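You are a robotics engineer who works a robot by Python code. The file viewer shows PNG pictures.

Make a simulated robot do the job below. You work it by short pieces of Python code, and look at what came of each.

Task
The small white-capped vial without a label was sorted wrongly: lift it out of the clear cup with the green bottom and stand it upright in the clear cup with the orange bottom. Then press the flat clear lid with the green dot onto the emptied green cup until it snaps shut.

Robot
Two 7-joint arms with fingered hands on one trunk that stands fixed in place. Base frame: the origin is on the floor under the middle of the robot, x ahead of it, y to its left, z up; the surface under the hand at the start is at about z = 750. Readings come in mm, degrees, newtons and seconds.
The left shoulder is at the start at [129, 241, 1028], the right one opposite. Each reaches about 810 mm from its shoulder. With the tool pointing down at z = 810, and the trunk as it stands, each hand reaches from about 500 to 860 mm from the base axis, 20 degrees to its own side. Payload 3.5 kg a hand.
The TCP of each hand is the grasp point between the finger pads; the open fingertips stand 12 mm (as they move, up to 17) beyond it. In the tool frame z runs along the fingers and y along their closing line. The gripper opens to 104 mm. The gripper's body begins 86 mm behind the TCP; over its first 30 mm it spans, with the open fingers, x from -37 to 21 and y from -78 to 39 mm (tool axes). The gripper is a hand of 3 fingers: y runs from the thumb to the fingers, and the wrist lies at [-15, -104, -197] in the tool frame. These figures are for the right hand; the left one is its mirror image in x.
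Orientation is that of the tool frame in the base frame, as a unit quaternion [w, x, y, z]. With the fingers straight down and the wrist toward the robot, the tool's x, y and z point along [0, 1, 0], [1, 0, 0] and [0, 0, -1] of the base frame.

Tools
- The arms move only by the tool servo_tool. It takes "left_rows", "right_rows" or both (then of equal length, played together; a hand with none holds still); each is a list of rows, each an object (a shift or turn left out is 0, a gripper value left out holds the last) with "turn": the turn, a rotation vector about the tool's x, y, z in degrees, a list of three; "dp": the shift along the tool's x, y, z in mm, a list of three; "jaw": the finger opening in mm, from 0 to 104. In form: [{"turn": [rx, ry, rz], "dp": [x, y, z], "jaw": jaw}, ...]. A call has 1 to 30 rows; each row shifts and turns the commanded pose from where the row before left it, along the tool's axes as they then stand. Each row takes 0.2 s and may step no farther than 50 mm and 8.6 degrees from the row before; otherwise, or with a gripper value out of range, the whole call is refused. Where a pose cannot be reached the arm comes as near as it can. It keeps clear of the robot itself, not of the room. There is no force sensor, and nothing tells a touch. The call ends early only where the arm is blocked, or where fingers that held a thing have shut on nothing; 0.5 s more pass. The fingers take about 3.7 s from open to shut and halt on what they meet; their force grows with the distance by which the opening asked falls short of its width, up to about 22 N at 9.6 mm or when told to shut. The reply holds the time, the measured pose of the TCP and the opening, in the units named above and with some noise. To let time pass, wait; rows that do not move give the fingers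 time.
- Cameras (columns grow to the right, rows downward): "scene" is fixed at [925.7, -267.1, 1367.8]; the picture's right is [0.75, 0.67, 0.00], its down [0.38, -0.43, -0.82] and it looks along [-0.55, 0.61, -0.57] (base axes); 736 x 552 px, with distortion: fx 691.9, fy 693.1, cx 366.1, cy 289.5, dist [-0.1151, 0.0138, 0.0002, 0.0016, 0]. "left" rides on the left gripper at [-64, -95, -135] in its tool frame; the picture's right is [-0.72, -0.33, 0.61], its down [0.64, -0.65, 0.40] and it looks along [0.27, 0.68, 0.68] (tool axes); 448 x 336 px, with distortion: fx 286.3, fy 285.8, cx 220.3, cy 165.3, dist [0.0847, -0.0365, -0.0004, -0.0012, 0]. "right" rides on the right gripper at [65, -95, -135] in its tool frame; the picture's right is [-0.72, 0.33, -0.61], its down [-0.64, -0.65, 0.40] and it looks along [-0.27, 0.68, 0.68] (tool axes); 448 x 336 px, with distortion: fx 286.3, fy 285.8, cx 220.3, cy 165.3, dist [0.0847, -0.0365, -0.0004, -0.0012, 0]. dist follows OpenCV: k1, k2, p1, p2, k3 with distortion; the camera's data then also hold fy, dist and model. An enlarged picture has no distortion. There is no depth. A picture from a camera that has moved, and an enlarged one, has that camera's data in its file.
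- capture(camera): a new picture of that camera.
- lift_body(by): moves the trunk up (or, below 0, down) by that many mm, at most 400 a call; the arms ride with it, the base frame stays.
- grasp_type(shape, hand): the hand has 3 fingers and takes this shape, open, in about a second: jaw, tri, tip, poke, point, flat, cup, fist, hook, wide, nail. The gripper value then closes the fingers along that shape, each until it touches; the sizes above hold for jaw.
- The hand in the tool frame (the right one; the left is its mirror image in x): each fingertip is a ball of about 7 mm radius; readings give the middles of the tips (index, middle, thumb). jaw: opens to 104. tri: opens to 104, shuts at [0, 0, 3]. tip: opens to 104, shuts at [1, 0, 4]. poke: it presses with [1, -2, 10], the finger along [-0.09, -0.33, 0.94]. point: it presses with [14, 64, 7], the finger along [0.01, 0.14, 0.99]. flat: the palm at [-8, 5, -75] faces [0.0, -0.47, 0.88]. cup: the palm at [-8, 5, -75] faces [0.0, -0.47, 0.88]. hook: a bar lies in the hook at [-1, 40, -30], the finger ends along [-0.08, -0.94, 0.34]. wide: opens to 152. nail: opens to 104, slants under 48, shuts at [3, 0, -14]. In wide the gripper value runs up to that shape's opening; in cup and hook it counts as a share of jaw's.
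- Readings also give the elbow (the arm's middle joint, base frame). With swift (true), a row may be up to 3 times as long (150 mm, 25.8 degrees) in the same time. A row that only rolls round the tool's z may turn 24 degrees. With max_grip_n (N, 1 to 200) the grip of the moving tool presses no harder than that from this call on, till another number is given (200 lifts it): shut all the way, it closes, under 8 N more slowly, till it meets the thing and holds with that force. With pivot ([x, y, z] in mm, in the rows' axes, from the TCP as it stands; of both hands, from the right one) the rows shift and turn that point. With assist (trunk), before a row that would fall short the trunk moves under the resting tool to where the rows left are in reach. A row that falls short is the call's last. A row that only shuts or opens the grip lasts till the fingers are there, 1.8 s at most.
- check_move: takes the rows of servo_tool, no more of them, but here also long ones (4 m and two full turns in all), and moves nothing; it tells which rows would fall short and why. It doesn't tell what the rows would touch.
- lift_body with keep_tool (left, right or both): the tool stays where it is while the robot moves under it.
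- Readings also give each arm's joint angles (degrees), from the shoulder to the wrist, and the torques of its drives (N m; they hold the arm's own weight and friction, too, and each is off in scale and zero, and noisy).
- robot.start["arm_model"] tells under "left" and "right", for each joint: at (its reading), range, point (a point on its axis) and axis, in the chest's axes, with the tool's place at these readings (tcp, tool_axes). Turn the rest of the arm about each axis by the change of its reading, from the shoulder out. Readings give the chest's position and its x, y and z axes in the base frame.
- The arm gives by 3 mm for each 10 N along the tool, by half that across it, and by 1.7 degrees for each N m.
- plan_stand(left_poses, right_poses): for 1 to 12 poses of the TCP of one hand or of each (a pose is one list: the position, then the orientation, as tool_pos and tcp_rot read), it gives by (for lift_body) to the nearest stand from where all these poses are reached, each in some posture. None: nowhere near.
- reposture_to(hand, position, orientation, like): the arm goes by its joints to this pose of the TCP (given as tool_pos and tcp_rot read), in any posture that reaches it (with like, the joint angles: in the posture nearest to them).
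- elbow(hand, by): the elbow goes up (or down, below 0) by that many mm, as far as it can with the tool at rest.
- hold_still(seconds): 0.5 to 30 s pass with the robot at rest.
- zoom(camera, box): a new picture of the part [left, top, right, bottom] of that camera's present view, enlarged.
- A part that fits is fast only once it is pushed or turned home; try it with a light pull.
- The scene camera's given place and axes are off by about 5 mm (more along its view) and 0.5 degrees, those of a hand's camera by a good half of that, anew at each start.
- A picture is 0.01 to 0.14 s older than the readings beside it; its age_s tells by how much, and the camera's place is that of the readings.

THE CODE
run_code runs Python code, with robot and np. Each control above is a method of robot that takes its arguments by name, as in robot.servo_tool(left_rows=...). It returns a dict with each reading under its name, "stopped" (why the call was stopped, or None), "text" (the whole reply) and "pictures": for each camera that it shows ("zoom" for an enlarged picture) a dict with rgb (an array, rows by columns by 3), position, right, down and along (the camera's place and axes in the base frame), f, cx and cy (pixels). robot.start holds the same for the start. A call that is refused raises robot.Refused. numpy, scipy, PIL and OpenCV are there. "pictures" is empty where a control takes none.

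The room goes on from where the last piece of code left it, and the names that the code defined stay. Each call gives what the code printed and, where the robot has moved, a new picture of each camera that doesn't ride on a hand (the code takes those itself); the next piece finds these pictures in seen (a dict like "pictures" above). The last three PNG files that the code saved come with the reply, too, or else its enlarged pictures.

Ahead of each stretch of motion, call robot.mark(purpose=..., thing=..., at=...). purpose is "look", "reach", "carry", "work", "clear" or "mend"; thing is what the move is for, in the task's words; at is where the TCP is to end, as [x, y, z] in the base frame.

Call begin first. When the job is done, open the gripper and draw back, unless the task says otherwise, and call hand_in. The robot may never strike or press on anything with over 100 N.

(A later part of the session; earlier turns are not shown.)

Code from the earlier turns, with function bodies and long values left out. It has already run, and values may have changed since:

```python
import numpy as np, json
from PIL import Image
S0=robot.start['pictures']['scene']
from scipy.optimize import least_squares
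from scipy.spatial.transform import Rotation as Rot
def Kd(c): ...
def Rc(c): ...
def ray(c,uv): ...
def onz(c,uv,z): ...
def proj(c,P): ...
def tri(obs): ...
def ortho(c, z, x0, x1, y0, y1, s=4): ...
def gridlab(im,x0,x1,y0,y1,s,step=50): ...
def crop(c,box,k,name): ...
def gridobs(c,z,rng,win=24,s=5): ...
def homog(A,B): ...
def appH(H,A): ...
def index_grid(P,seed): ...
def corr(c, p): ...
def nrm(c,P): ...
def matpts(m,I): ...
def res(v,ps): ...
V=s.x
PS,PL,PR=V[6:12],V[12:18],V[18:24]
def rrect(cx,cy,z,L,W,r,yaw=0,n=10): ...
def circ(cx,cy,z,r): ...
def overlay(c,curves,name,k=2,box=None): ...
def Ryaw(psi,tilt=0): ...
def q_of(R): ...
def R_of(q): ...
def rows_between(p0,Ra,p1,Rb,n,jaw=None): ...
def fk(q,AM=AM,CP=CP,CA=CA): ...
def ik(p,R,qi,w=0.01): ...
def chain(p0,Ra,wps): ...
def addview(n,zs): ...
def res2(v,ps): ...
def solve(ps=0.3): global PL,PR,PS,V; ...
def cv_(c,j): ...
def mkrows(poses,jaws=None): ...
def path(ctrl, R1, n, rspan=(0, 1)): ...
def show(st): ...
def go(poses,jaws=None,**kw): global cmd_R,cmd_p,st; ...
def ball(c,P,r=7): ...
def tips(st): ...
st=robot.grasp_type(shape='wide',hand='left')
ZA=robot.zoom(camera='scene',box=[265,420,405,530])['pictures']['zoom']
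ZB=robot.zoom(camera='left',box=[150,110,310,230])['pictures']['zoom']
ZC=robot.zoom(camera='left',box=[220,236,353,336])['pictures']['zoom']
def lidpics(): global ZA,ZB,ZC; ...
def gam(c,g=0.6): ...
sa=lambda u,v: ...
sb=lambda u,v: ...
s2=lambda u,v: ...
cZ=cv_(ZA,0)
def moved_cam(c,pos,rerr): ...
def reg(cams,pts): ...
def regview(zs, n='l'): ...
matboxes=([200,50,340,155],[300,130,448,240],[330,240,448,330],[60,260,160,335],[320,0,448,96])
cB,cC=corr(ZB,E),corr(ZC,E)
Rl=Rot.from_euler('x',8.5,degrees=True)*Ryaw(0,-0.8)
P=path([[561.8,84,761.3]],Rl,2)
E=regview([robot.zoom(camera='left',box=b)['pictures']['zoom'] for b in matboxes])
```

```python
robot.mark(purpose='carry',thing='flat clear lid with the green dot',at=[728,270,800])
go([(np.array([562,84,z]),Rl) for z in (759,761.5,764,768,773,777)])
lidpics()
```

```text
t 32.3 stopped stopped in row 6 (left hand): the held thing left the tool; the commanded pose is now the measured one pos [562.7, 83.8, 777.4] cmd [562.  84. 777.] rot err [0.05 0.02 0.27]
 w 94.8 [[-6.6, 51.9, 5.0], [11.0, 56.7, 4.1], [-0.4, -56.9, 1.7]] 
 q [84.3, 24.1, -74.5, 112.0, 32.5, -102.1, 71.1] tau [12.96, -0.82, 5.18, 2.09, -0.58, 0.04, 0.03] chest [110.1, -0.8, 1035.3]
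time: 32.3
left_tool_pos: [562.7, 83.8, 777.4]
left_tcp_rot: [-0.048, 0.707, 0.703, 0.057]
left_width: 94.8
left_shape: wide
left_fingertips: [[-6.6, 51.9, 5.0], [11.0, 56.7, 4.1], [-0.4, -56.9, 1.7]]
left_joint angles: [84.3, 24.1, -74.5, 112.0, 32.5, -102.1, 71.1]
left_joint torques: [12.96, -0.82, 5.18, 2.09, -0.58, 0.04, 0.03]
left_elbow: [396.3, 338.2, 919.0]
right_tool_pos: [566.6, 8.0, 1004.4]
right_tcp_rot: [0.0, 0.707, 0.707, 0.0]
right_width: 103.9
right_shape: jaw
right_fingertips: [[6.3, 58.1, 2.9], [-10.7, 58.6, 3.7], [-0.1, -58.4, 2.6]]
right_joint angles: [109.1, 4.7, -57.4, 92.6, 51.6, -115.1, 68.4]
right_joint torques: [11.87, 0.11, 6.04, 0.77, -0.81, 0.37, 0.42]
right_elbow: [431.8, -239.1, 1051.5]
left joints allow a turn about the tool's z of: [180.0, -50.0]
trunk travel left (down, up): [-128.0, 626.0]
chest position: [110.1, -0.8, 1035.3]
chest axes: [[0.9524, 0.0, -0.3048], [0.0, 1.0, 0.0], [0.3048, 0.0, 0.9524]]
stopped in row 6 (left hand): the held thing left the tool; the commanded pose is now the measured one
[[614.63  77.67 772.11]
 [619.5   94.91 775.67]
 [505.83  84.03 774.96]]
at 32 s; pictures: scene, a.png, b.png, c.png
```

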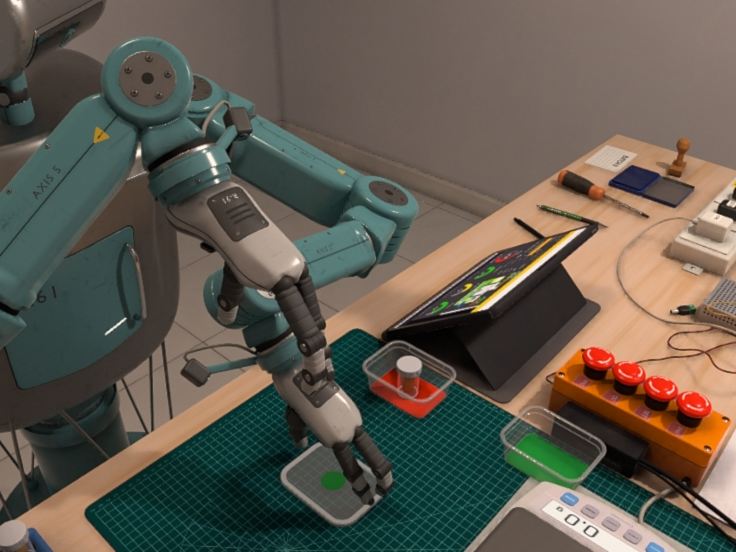

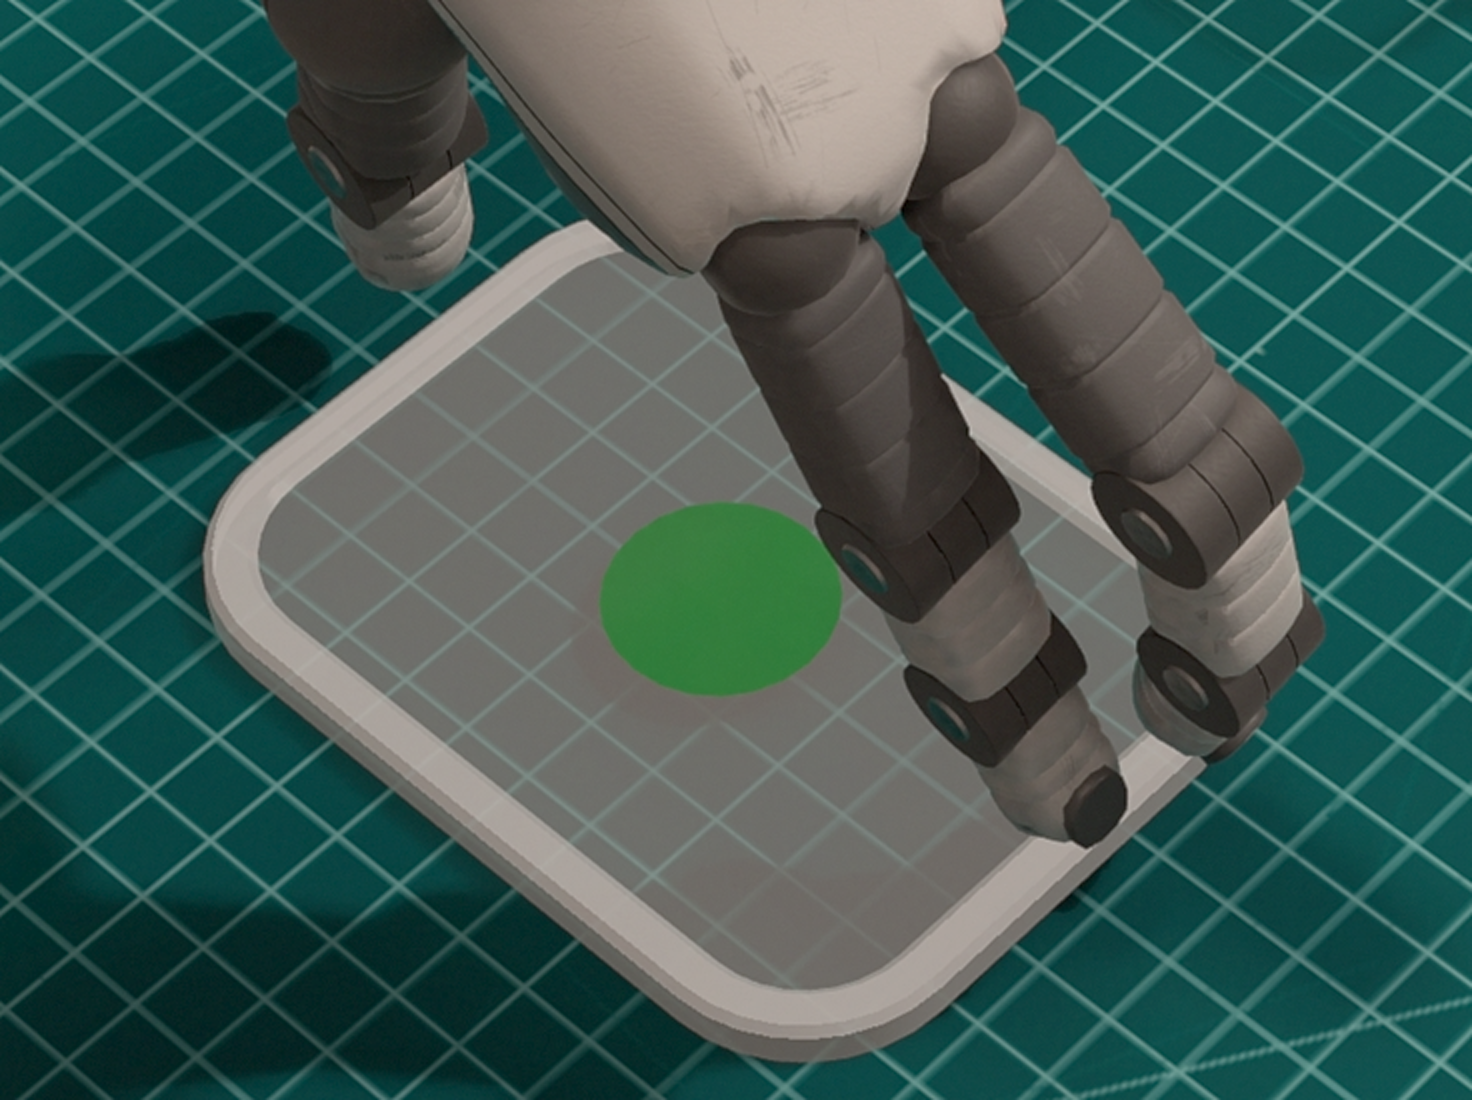

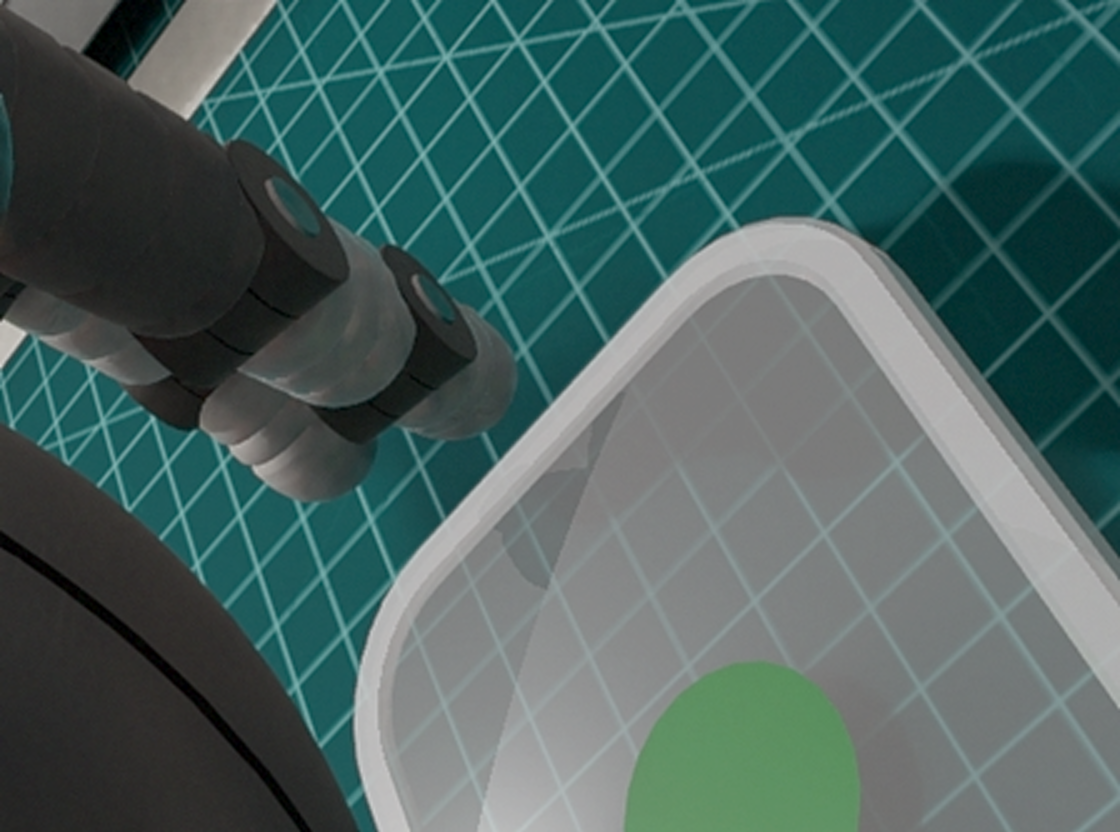

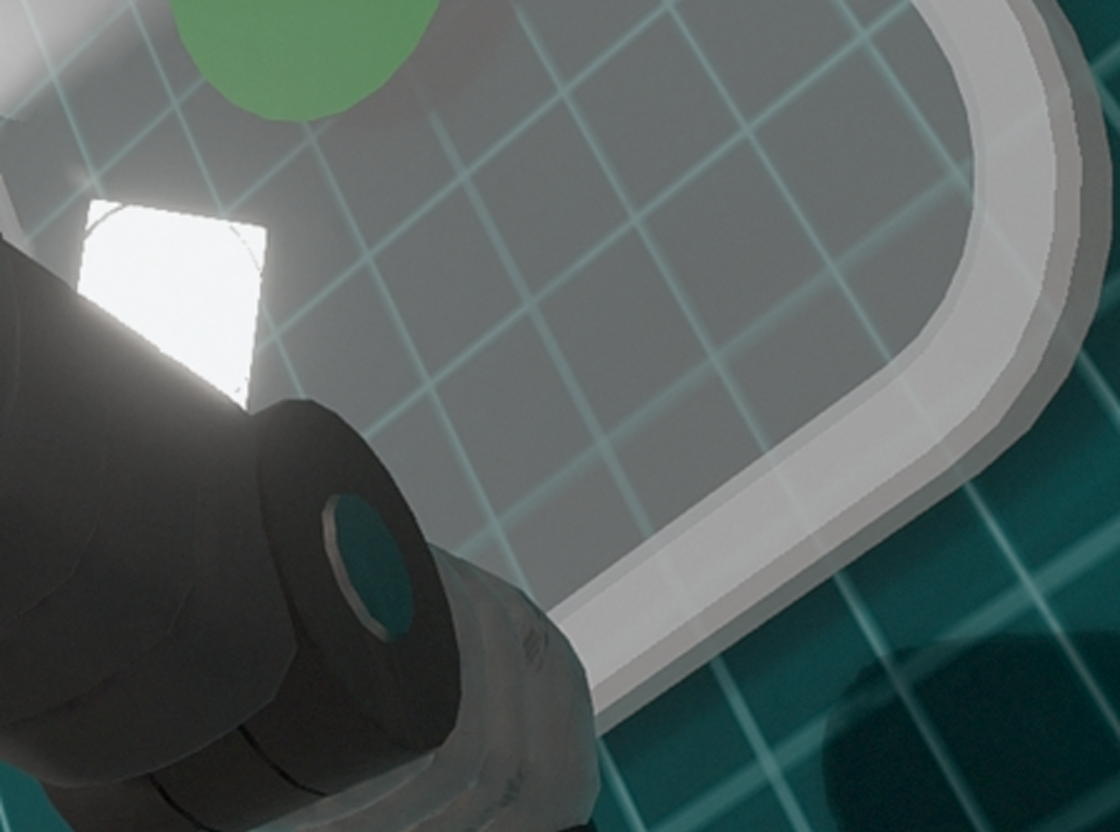

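```python
cmd_p=np.array(st['left_tool_pos']);cmd_R=R_of(st['left_tcp_rot'])
ZM1=robot.zoom(camera='scene',box=[60,465,176,552])['pictures']['zoom']
ZM2=robot.zoom(camera='scene',box=[0,380,230,552])['pictures']['zoom']
ZM3=robot.zoom(camera='right',box=[190,160,270,260])['pictures']['zoom']
crop(ZM1,(50,100,450,500),3,'a.png');crop(ZM2,(0,0,736,550),1.5,'b.png')
a=(250,650,-250,350,2)
Image.fromarray(gridlab(ortho(cv_(S0,0),V[3],*a),*a)).save('c.png')
```

```text
at 32 s; pictures: a.png, b.png, c.png
```

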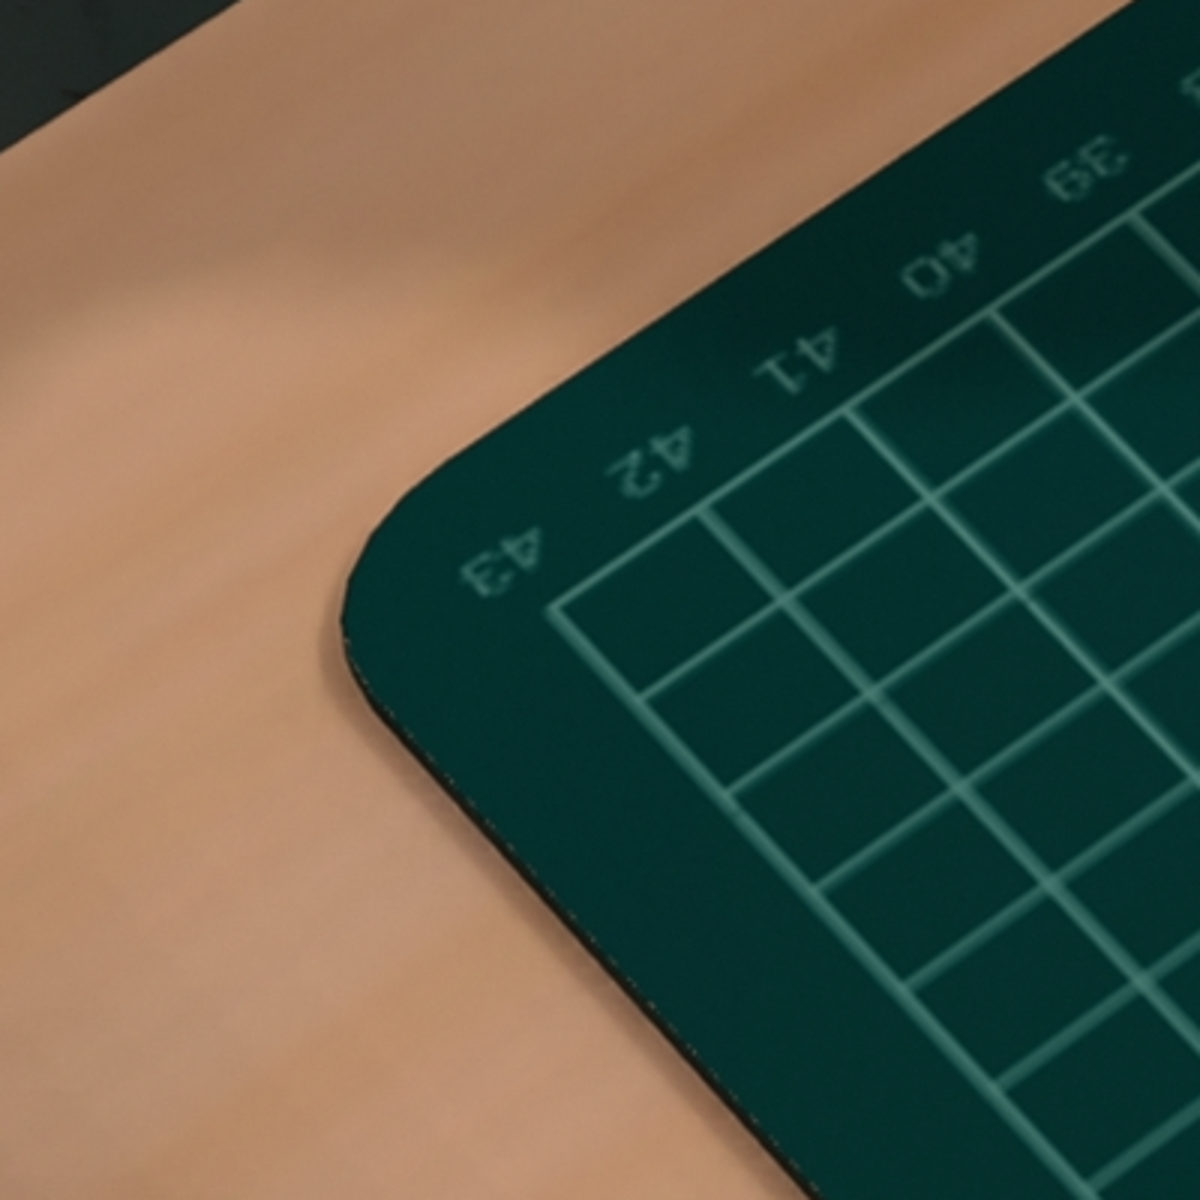

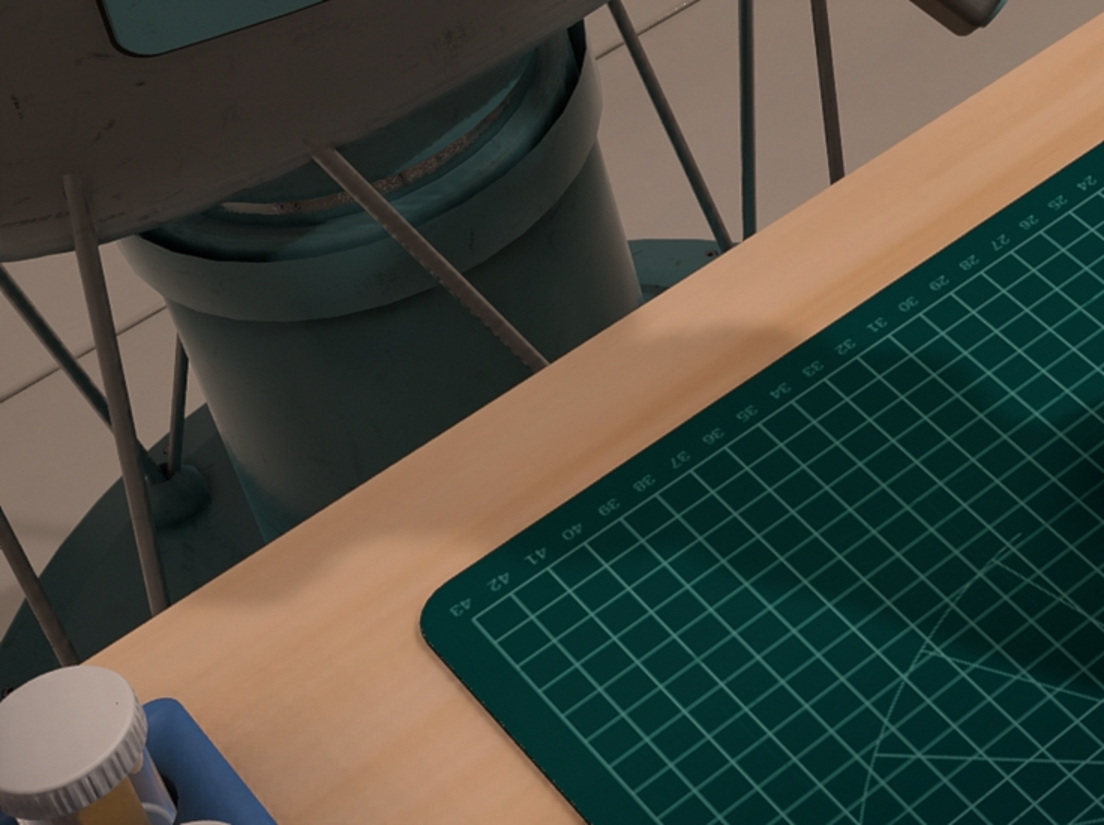

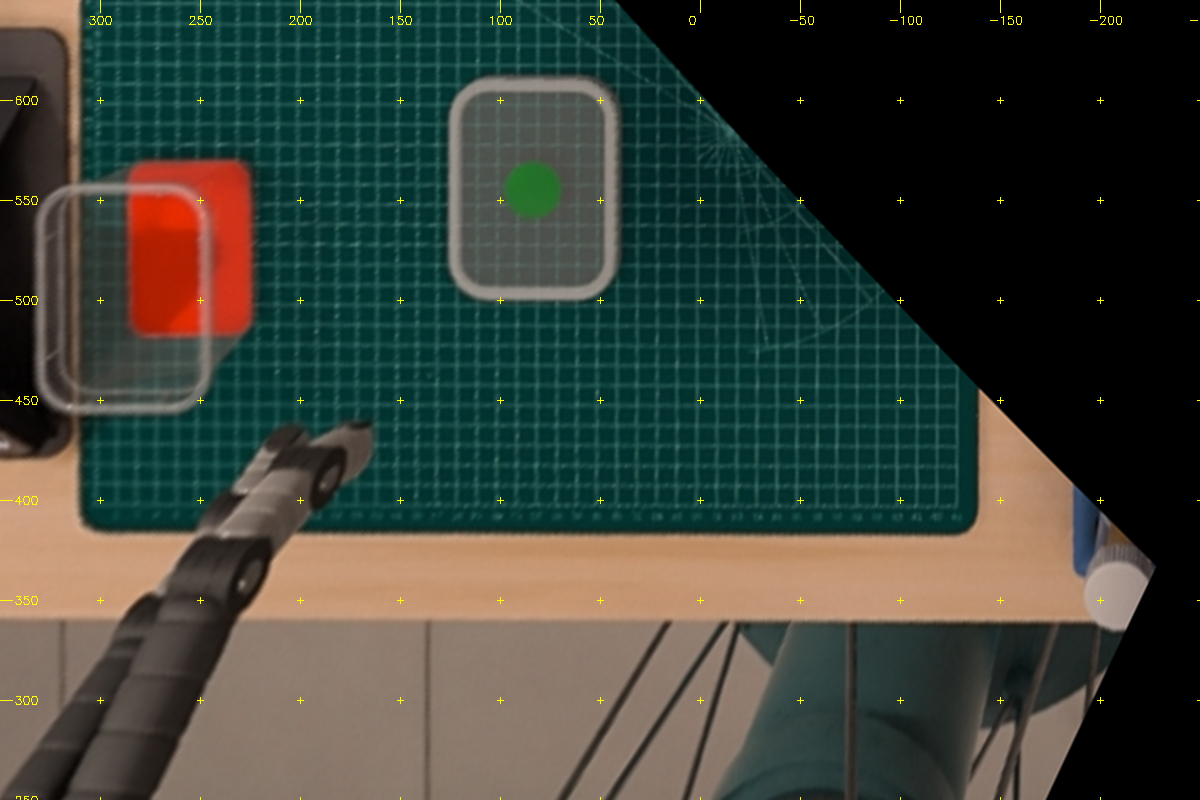

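```python
cM=cv_(ZM2,0)
print([onz(cM,((u+.5)/1.5-.5,(v+.5)/1.5-.5),V[3]) for u,v in ((450,580),(800,346),(1100,146))],[onz(cM,((u+.5)/1.5-.5,(v+.5)/1.5-.5),V[3]-3) for u,v in ((270,541),(1100,17))])
qn=np.array(st['left_joint angles'])
for y in (-20,20,60,100,160,220):
    q=qn.copy()
    for t in np.linspace(0,1,8)[1:]:
        q,e=ik(np.array([560,81,761])*(1-t)+t*np.array([367,y,758]),Ryaw(-90*t),q)
    r=robot.check_move(left_rows=chain(cmd_p,cmd_R,[([560,80,761],0,1),([385,y,761],-90,10),([367,y,757],-90,1),([367,y,800],-90,1),([560,140,840],-45,4),([728,248,830],0,4),([728,248,795],0,1)]))
    print(y,q,round(e,2),fk(q)[2][3],r['text'].split('\n')[0])
```

```text
[array([ 383.17, -125.92,  750.5 ]), array([383.78, -25.93, 750.5 ]), array([384.56,  73.59, 750.5 ])] [array([ 336.84, -149.07,  747.5 ]), array([339.62, 109.3 , 747.5 ])]
-20 [ 82.98  28.89 -81.42 128.13  66.55 -63.32   6.48] 0.0 [383.41 361.45 915.75] every row is in reach
20 [ 82.16  37.46 -80.18 132.34  69.72 -61.84   1.86] 0.0 [362.97 401.59 921.85] every row is in reach
60 [ 81.05  46.33 -78.6  135.42  73.95 -60.07  -4.44] 0.0 [336.2  439.36 930.59] every row is in reach
100 [ 79.56  55.33 -76.66 137.28  79.34 -58.23 -12.48] 0.0 [304.01 472.81 942.17] every row is in reach
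160 [ 76.66  68.46 -73.37 137.6   89.44 -55.94 -27.45] 0.0 [250.4  511.12 964.87] every row is in reach
220 [ 73.74  80.16 -70.82 134.94 101.05 -54.98 -44.68] 0.0 [199.57 533.23 992.28] every row is in reach
at 32 s; pictures: scene
```

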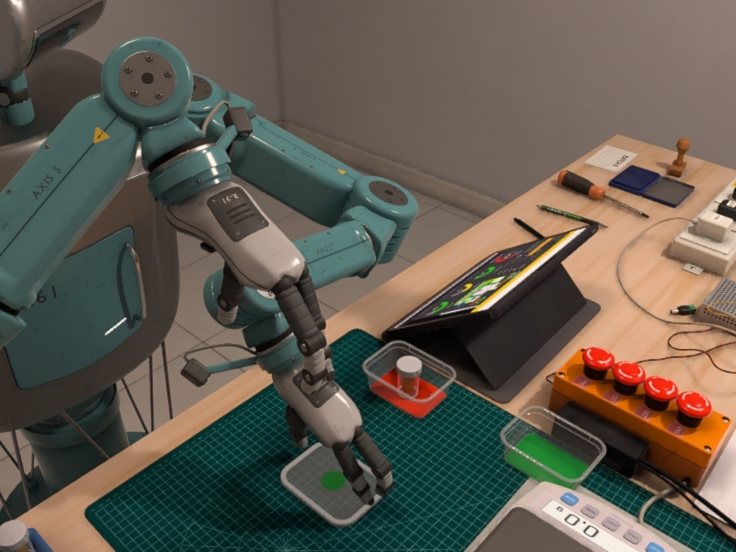

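```python
robot.mark(purpose='mend',thing='flat clear lid with the green dot',at=[386,72,762])
def Rlid(psi,roll,pitch): return Rot.from_euler('z',psi,degrees=True)*Rot.from_euler('x',roll,degrees=True)*Ryaw(0,pitch)
Rl=Rlid(0,5,-0.7)
P=path([[561,77,771],[561,77,761.6]],Rl,7,rspan=(0,0.8))
go(P+[P[-1]]*2,jaws=[117]*7+[98,98],max_grip_n=5)
lidpics()
```

```text
t 35.3 stopped None pos [560.2, 77.8, 761.9] cmd [561.   77.  761.6] rot err [ 0.05  0.19 -0.03]
 w 98.4 [[-6.0, 58.0, 3.1], [10.7, 58.9, 2.6], [0.1, -61.1, 1.5]] 
 q [81.7, 24.7, -74.2, 112.1, 30.9, -98.9, 72.7] tau [11.68, -0.59, 4.11, 2.05, -0.18, -0.01, 0.06] chest [109.9, -0.8, 1035.4]
[[618.23  72.08 758.93]
 [619.12  88.66 760.94]
 [499.12  78.07 759.72]]
at 35 s; pictures: scene, a.png, b.png, c.png
```

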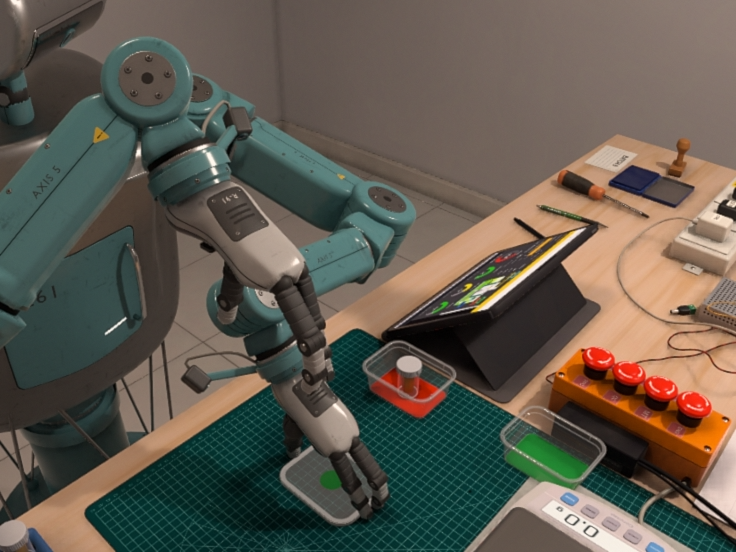

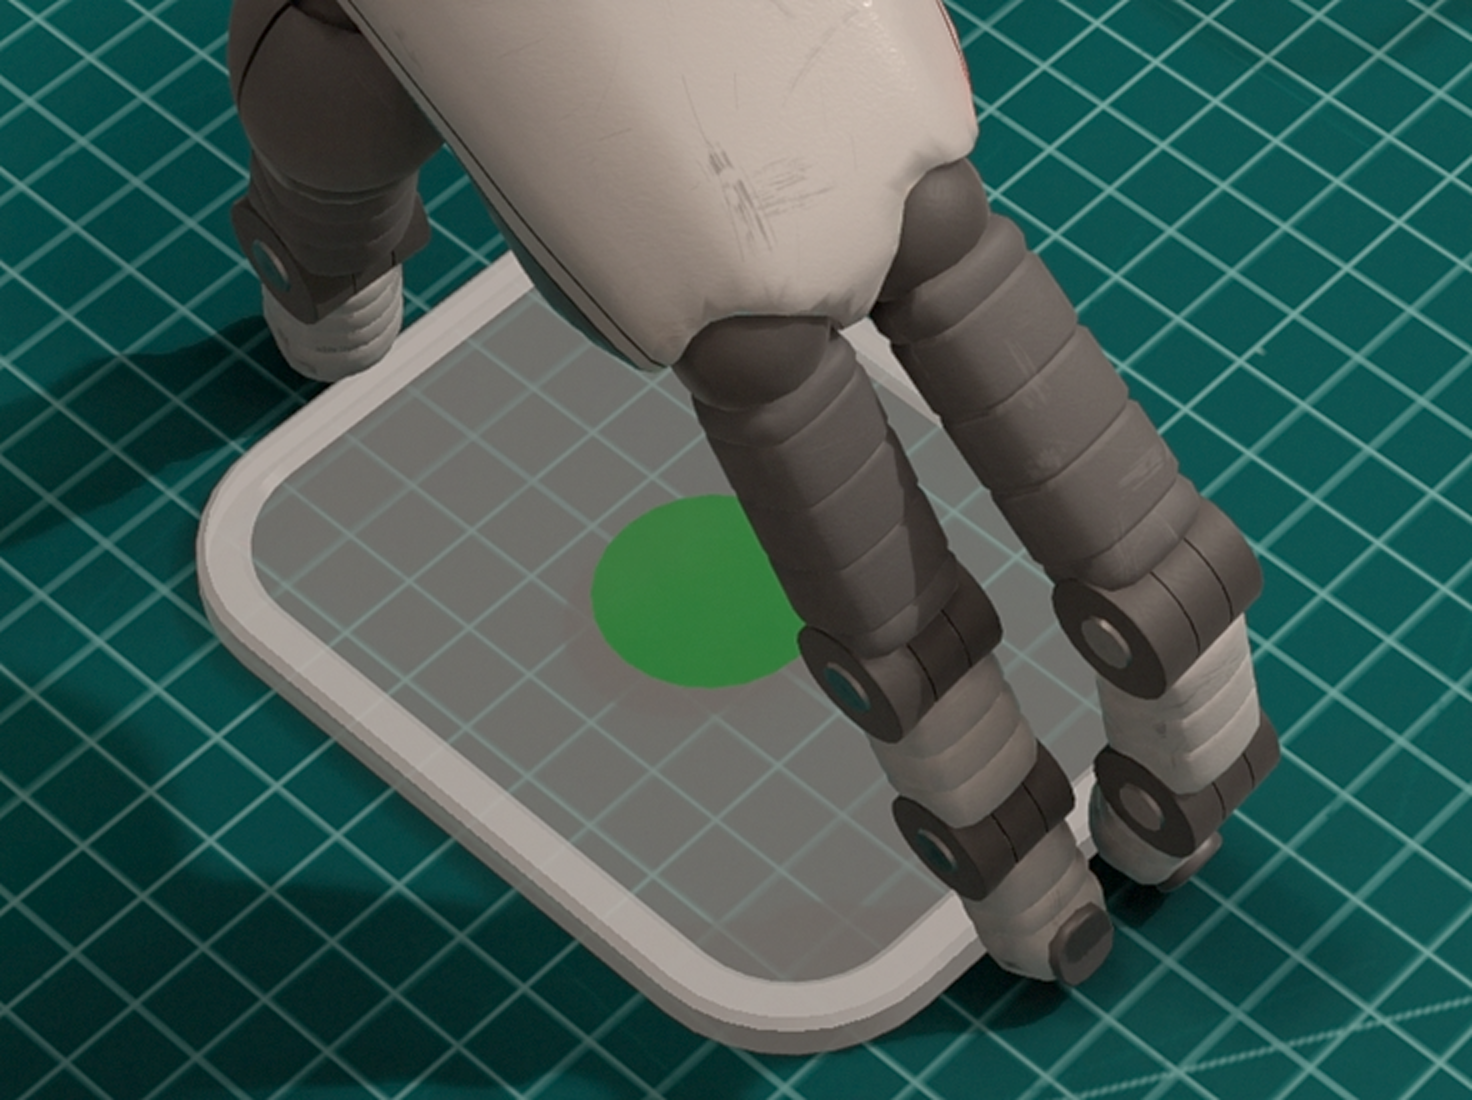

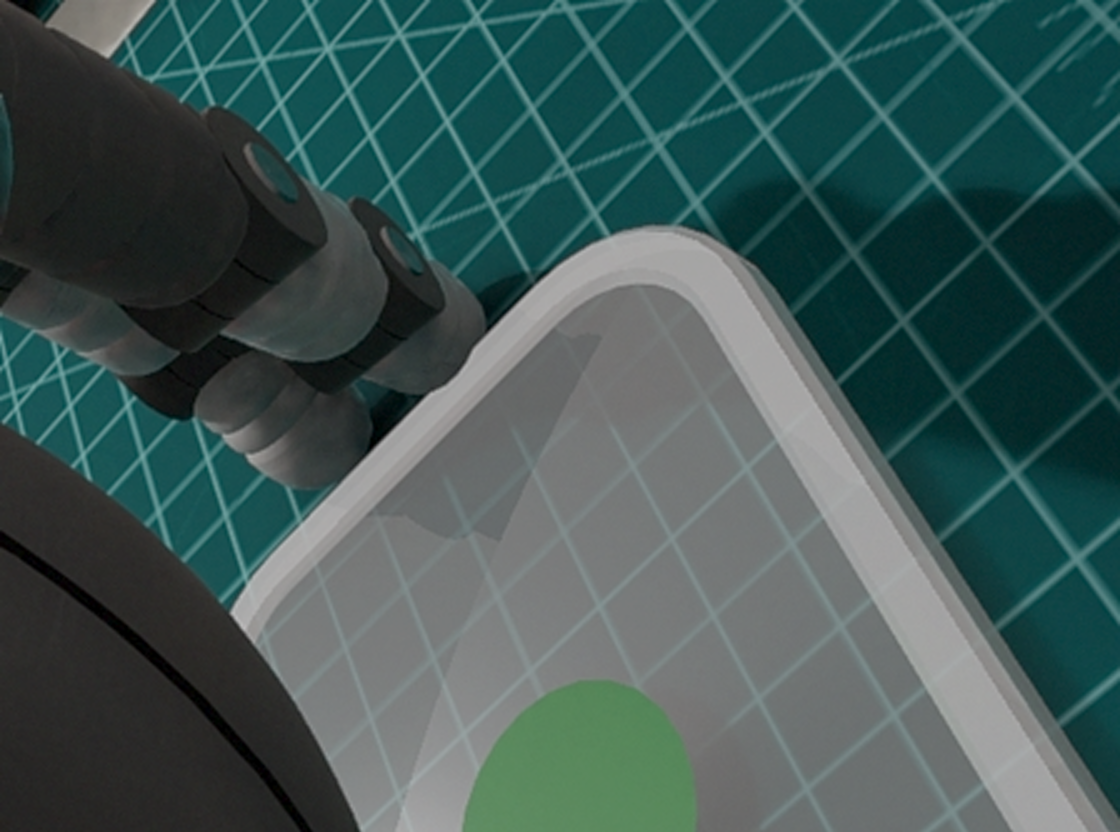

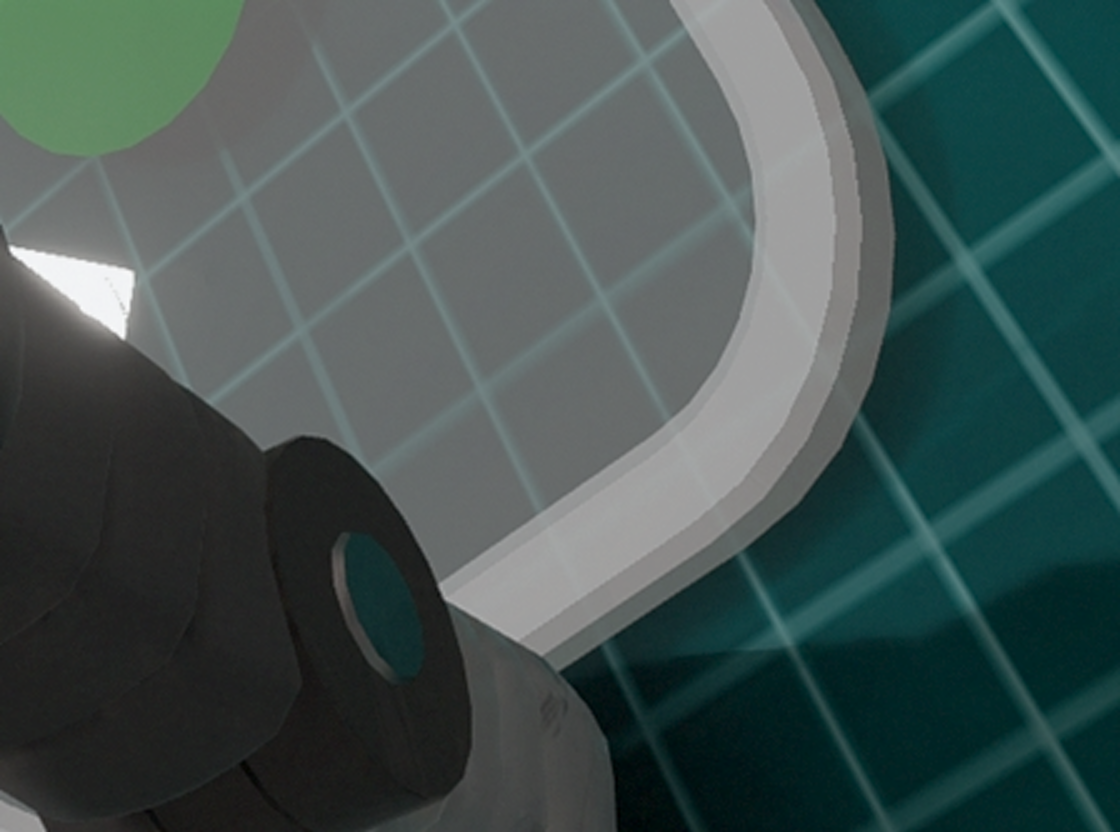

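```python
P=path([[388,70,762.0]],Rlid(-90,5,-0.7),20)
go(P)
def pics(sbox,g=0.7):
    global ZA,ZB,ZC
    ZA=robot.zoom(camera='scene',box=sbox)['pictures']['zoom']
    ZB=robot.zoom(camera='left',box=[150,110,310,230])['pictures']['zoom']
    ZC=robot.zoom(camera='left',box=[110,111,410,336])['pictures']['zoom']
    print(tips(st))
    for c,nm,k in ((ZA,'a.png',2),(ZB,'b.png',2.5),(ZC,'c.png',2.5)): overlay(gam(c,g),[],nm,k)
pics([165,345,335,472])
```

```text
t 39.8 stopped None pos [388.5, 69.8, 764.5] cmd [388.  70. 762.] rot err [-0.66  0.16 -0.29]
 w 95.7 [[-5.0, 55.9, 3.9], [11.0, 57.2, 4.7], [0.4, -61.2, 1.5]] 
 q [84.8, 49.8, -81.1, 135.7, 72.7, -55.6, -7.2] tau [7.56, 0.85, 2.26, 2.43, 0.67, -0.39, 0.08] chest [110.2, -1.0, 1035.1]
[[384.03  13.8  761.52]
 [400.04  12.56 762.19]
 [388.85 130.95 761.56]]
at 40 s; pictures: scene, a.png, b.png, c.png
```

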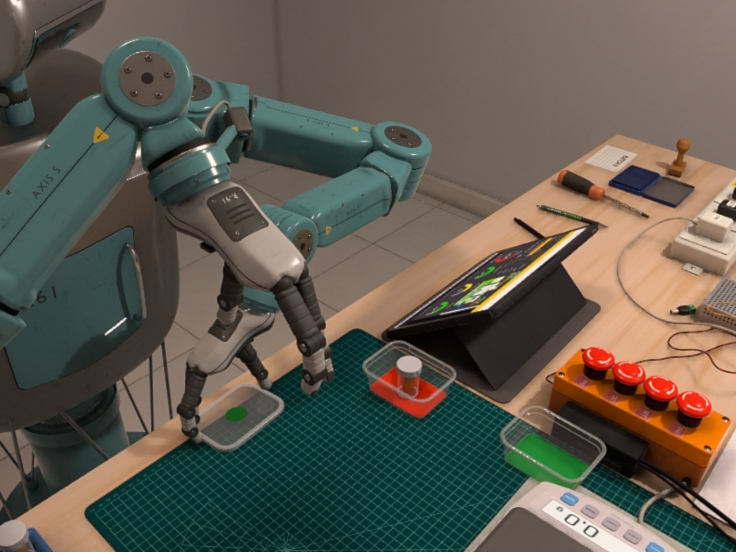

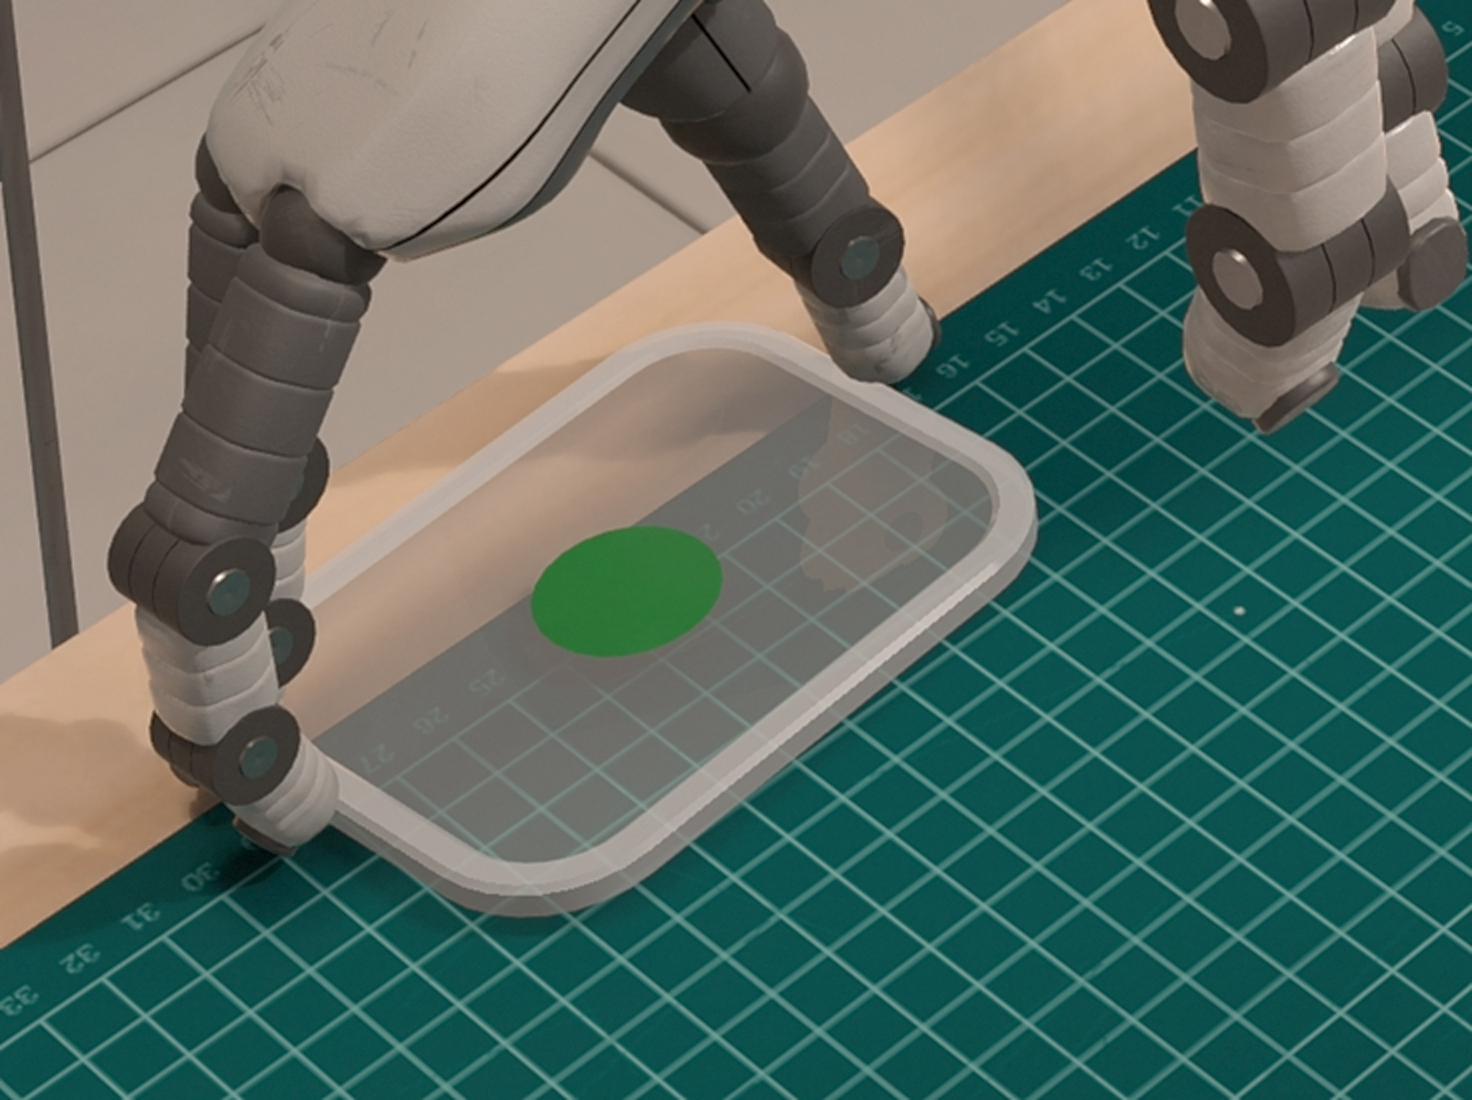

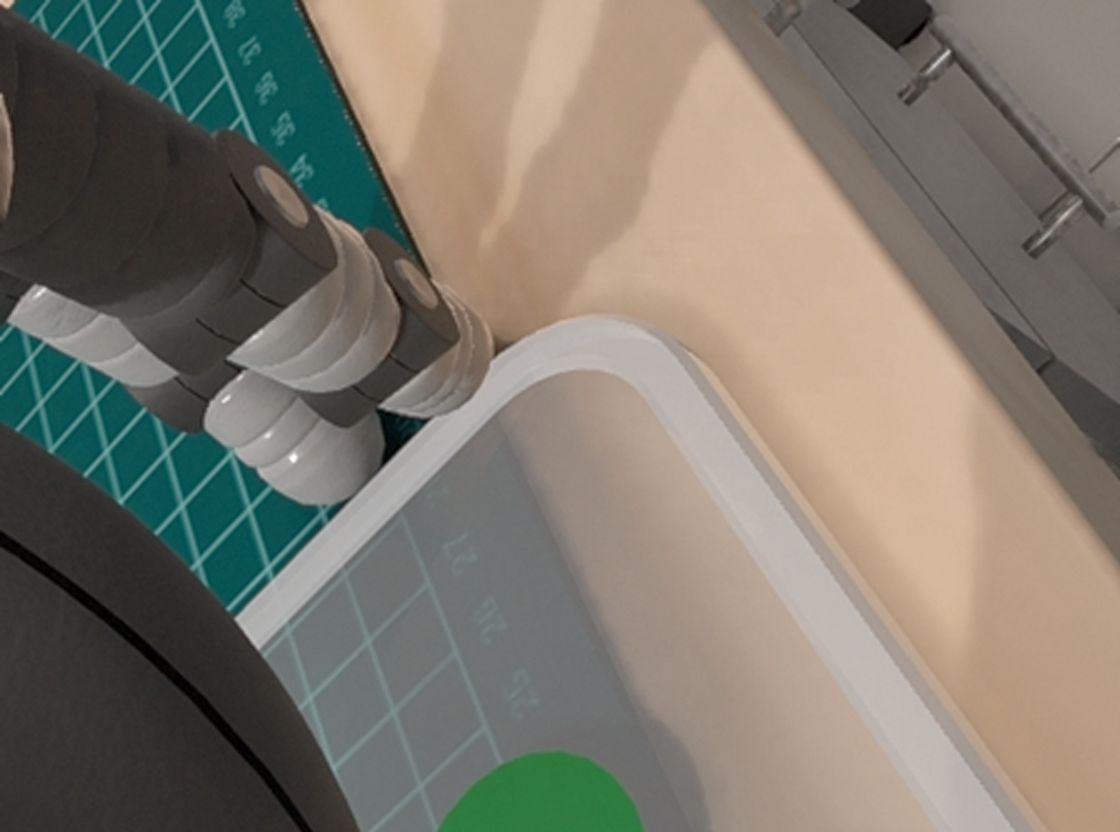

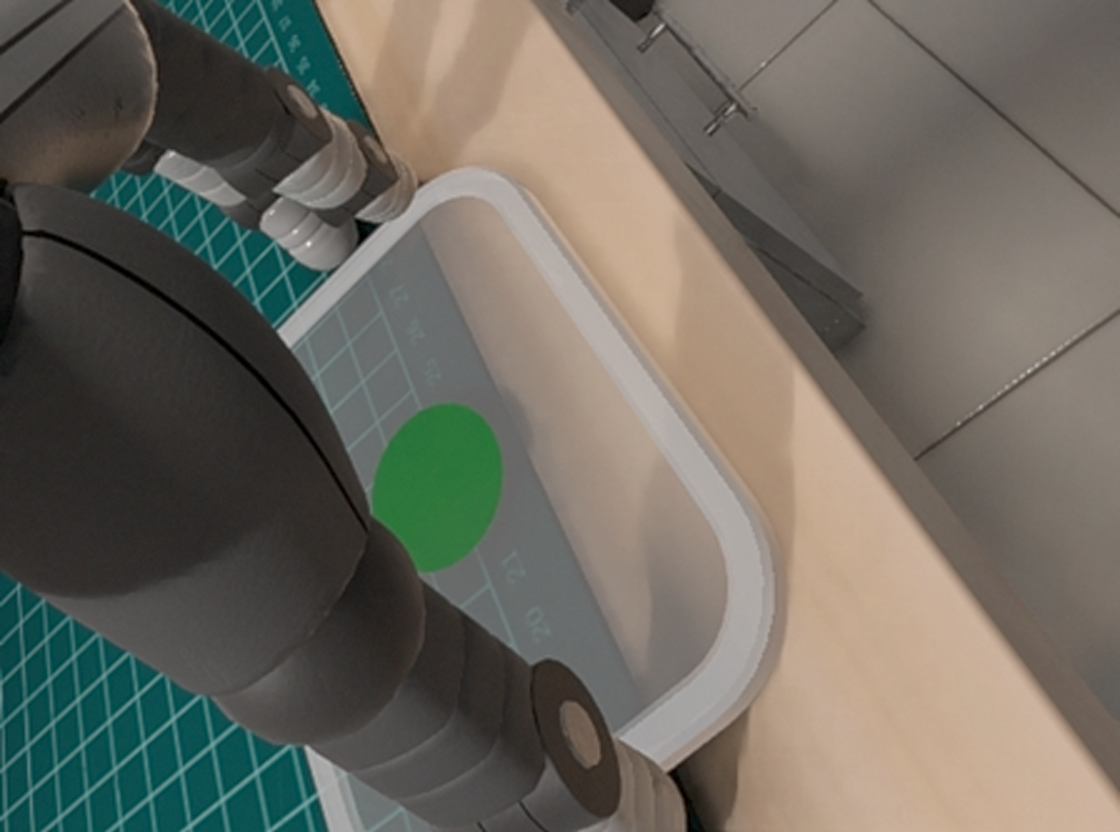

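```python
cZ=cv_(ZA,0)
a=(330,455,-5,140,7)
Image.fromarray(gridlab(ortho(cZ,V[3]+4,*a),*a,step=10)).save('a.png')
Image.fromarray(gridlab(ortho(corr(ZC,PL),V[3]+4,*a),*a,step=10)).save('b.png')
print(onz(cZ,s2(626,591),V[3]+4.2))
ZE=robot.zoom(camera='left',box=[160,80,235,136])['pictures']['zoom']
overlay(gam(ZE),[],'c.png',2.5)
```

```text
[397.18  74.84 754.7 ]
at 40 s; pictures: a.png, b.png, c.png
```

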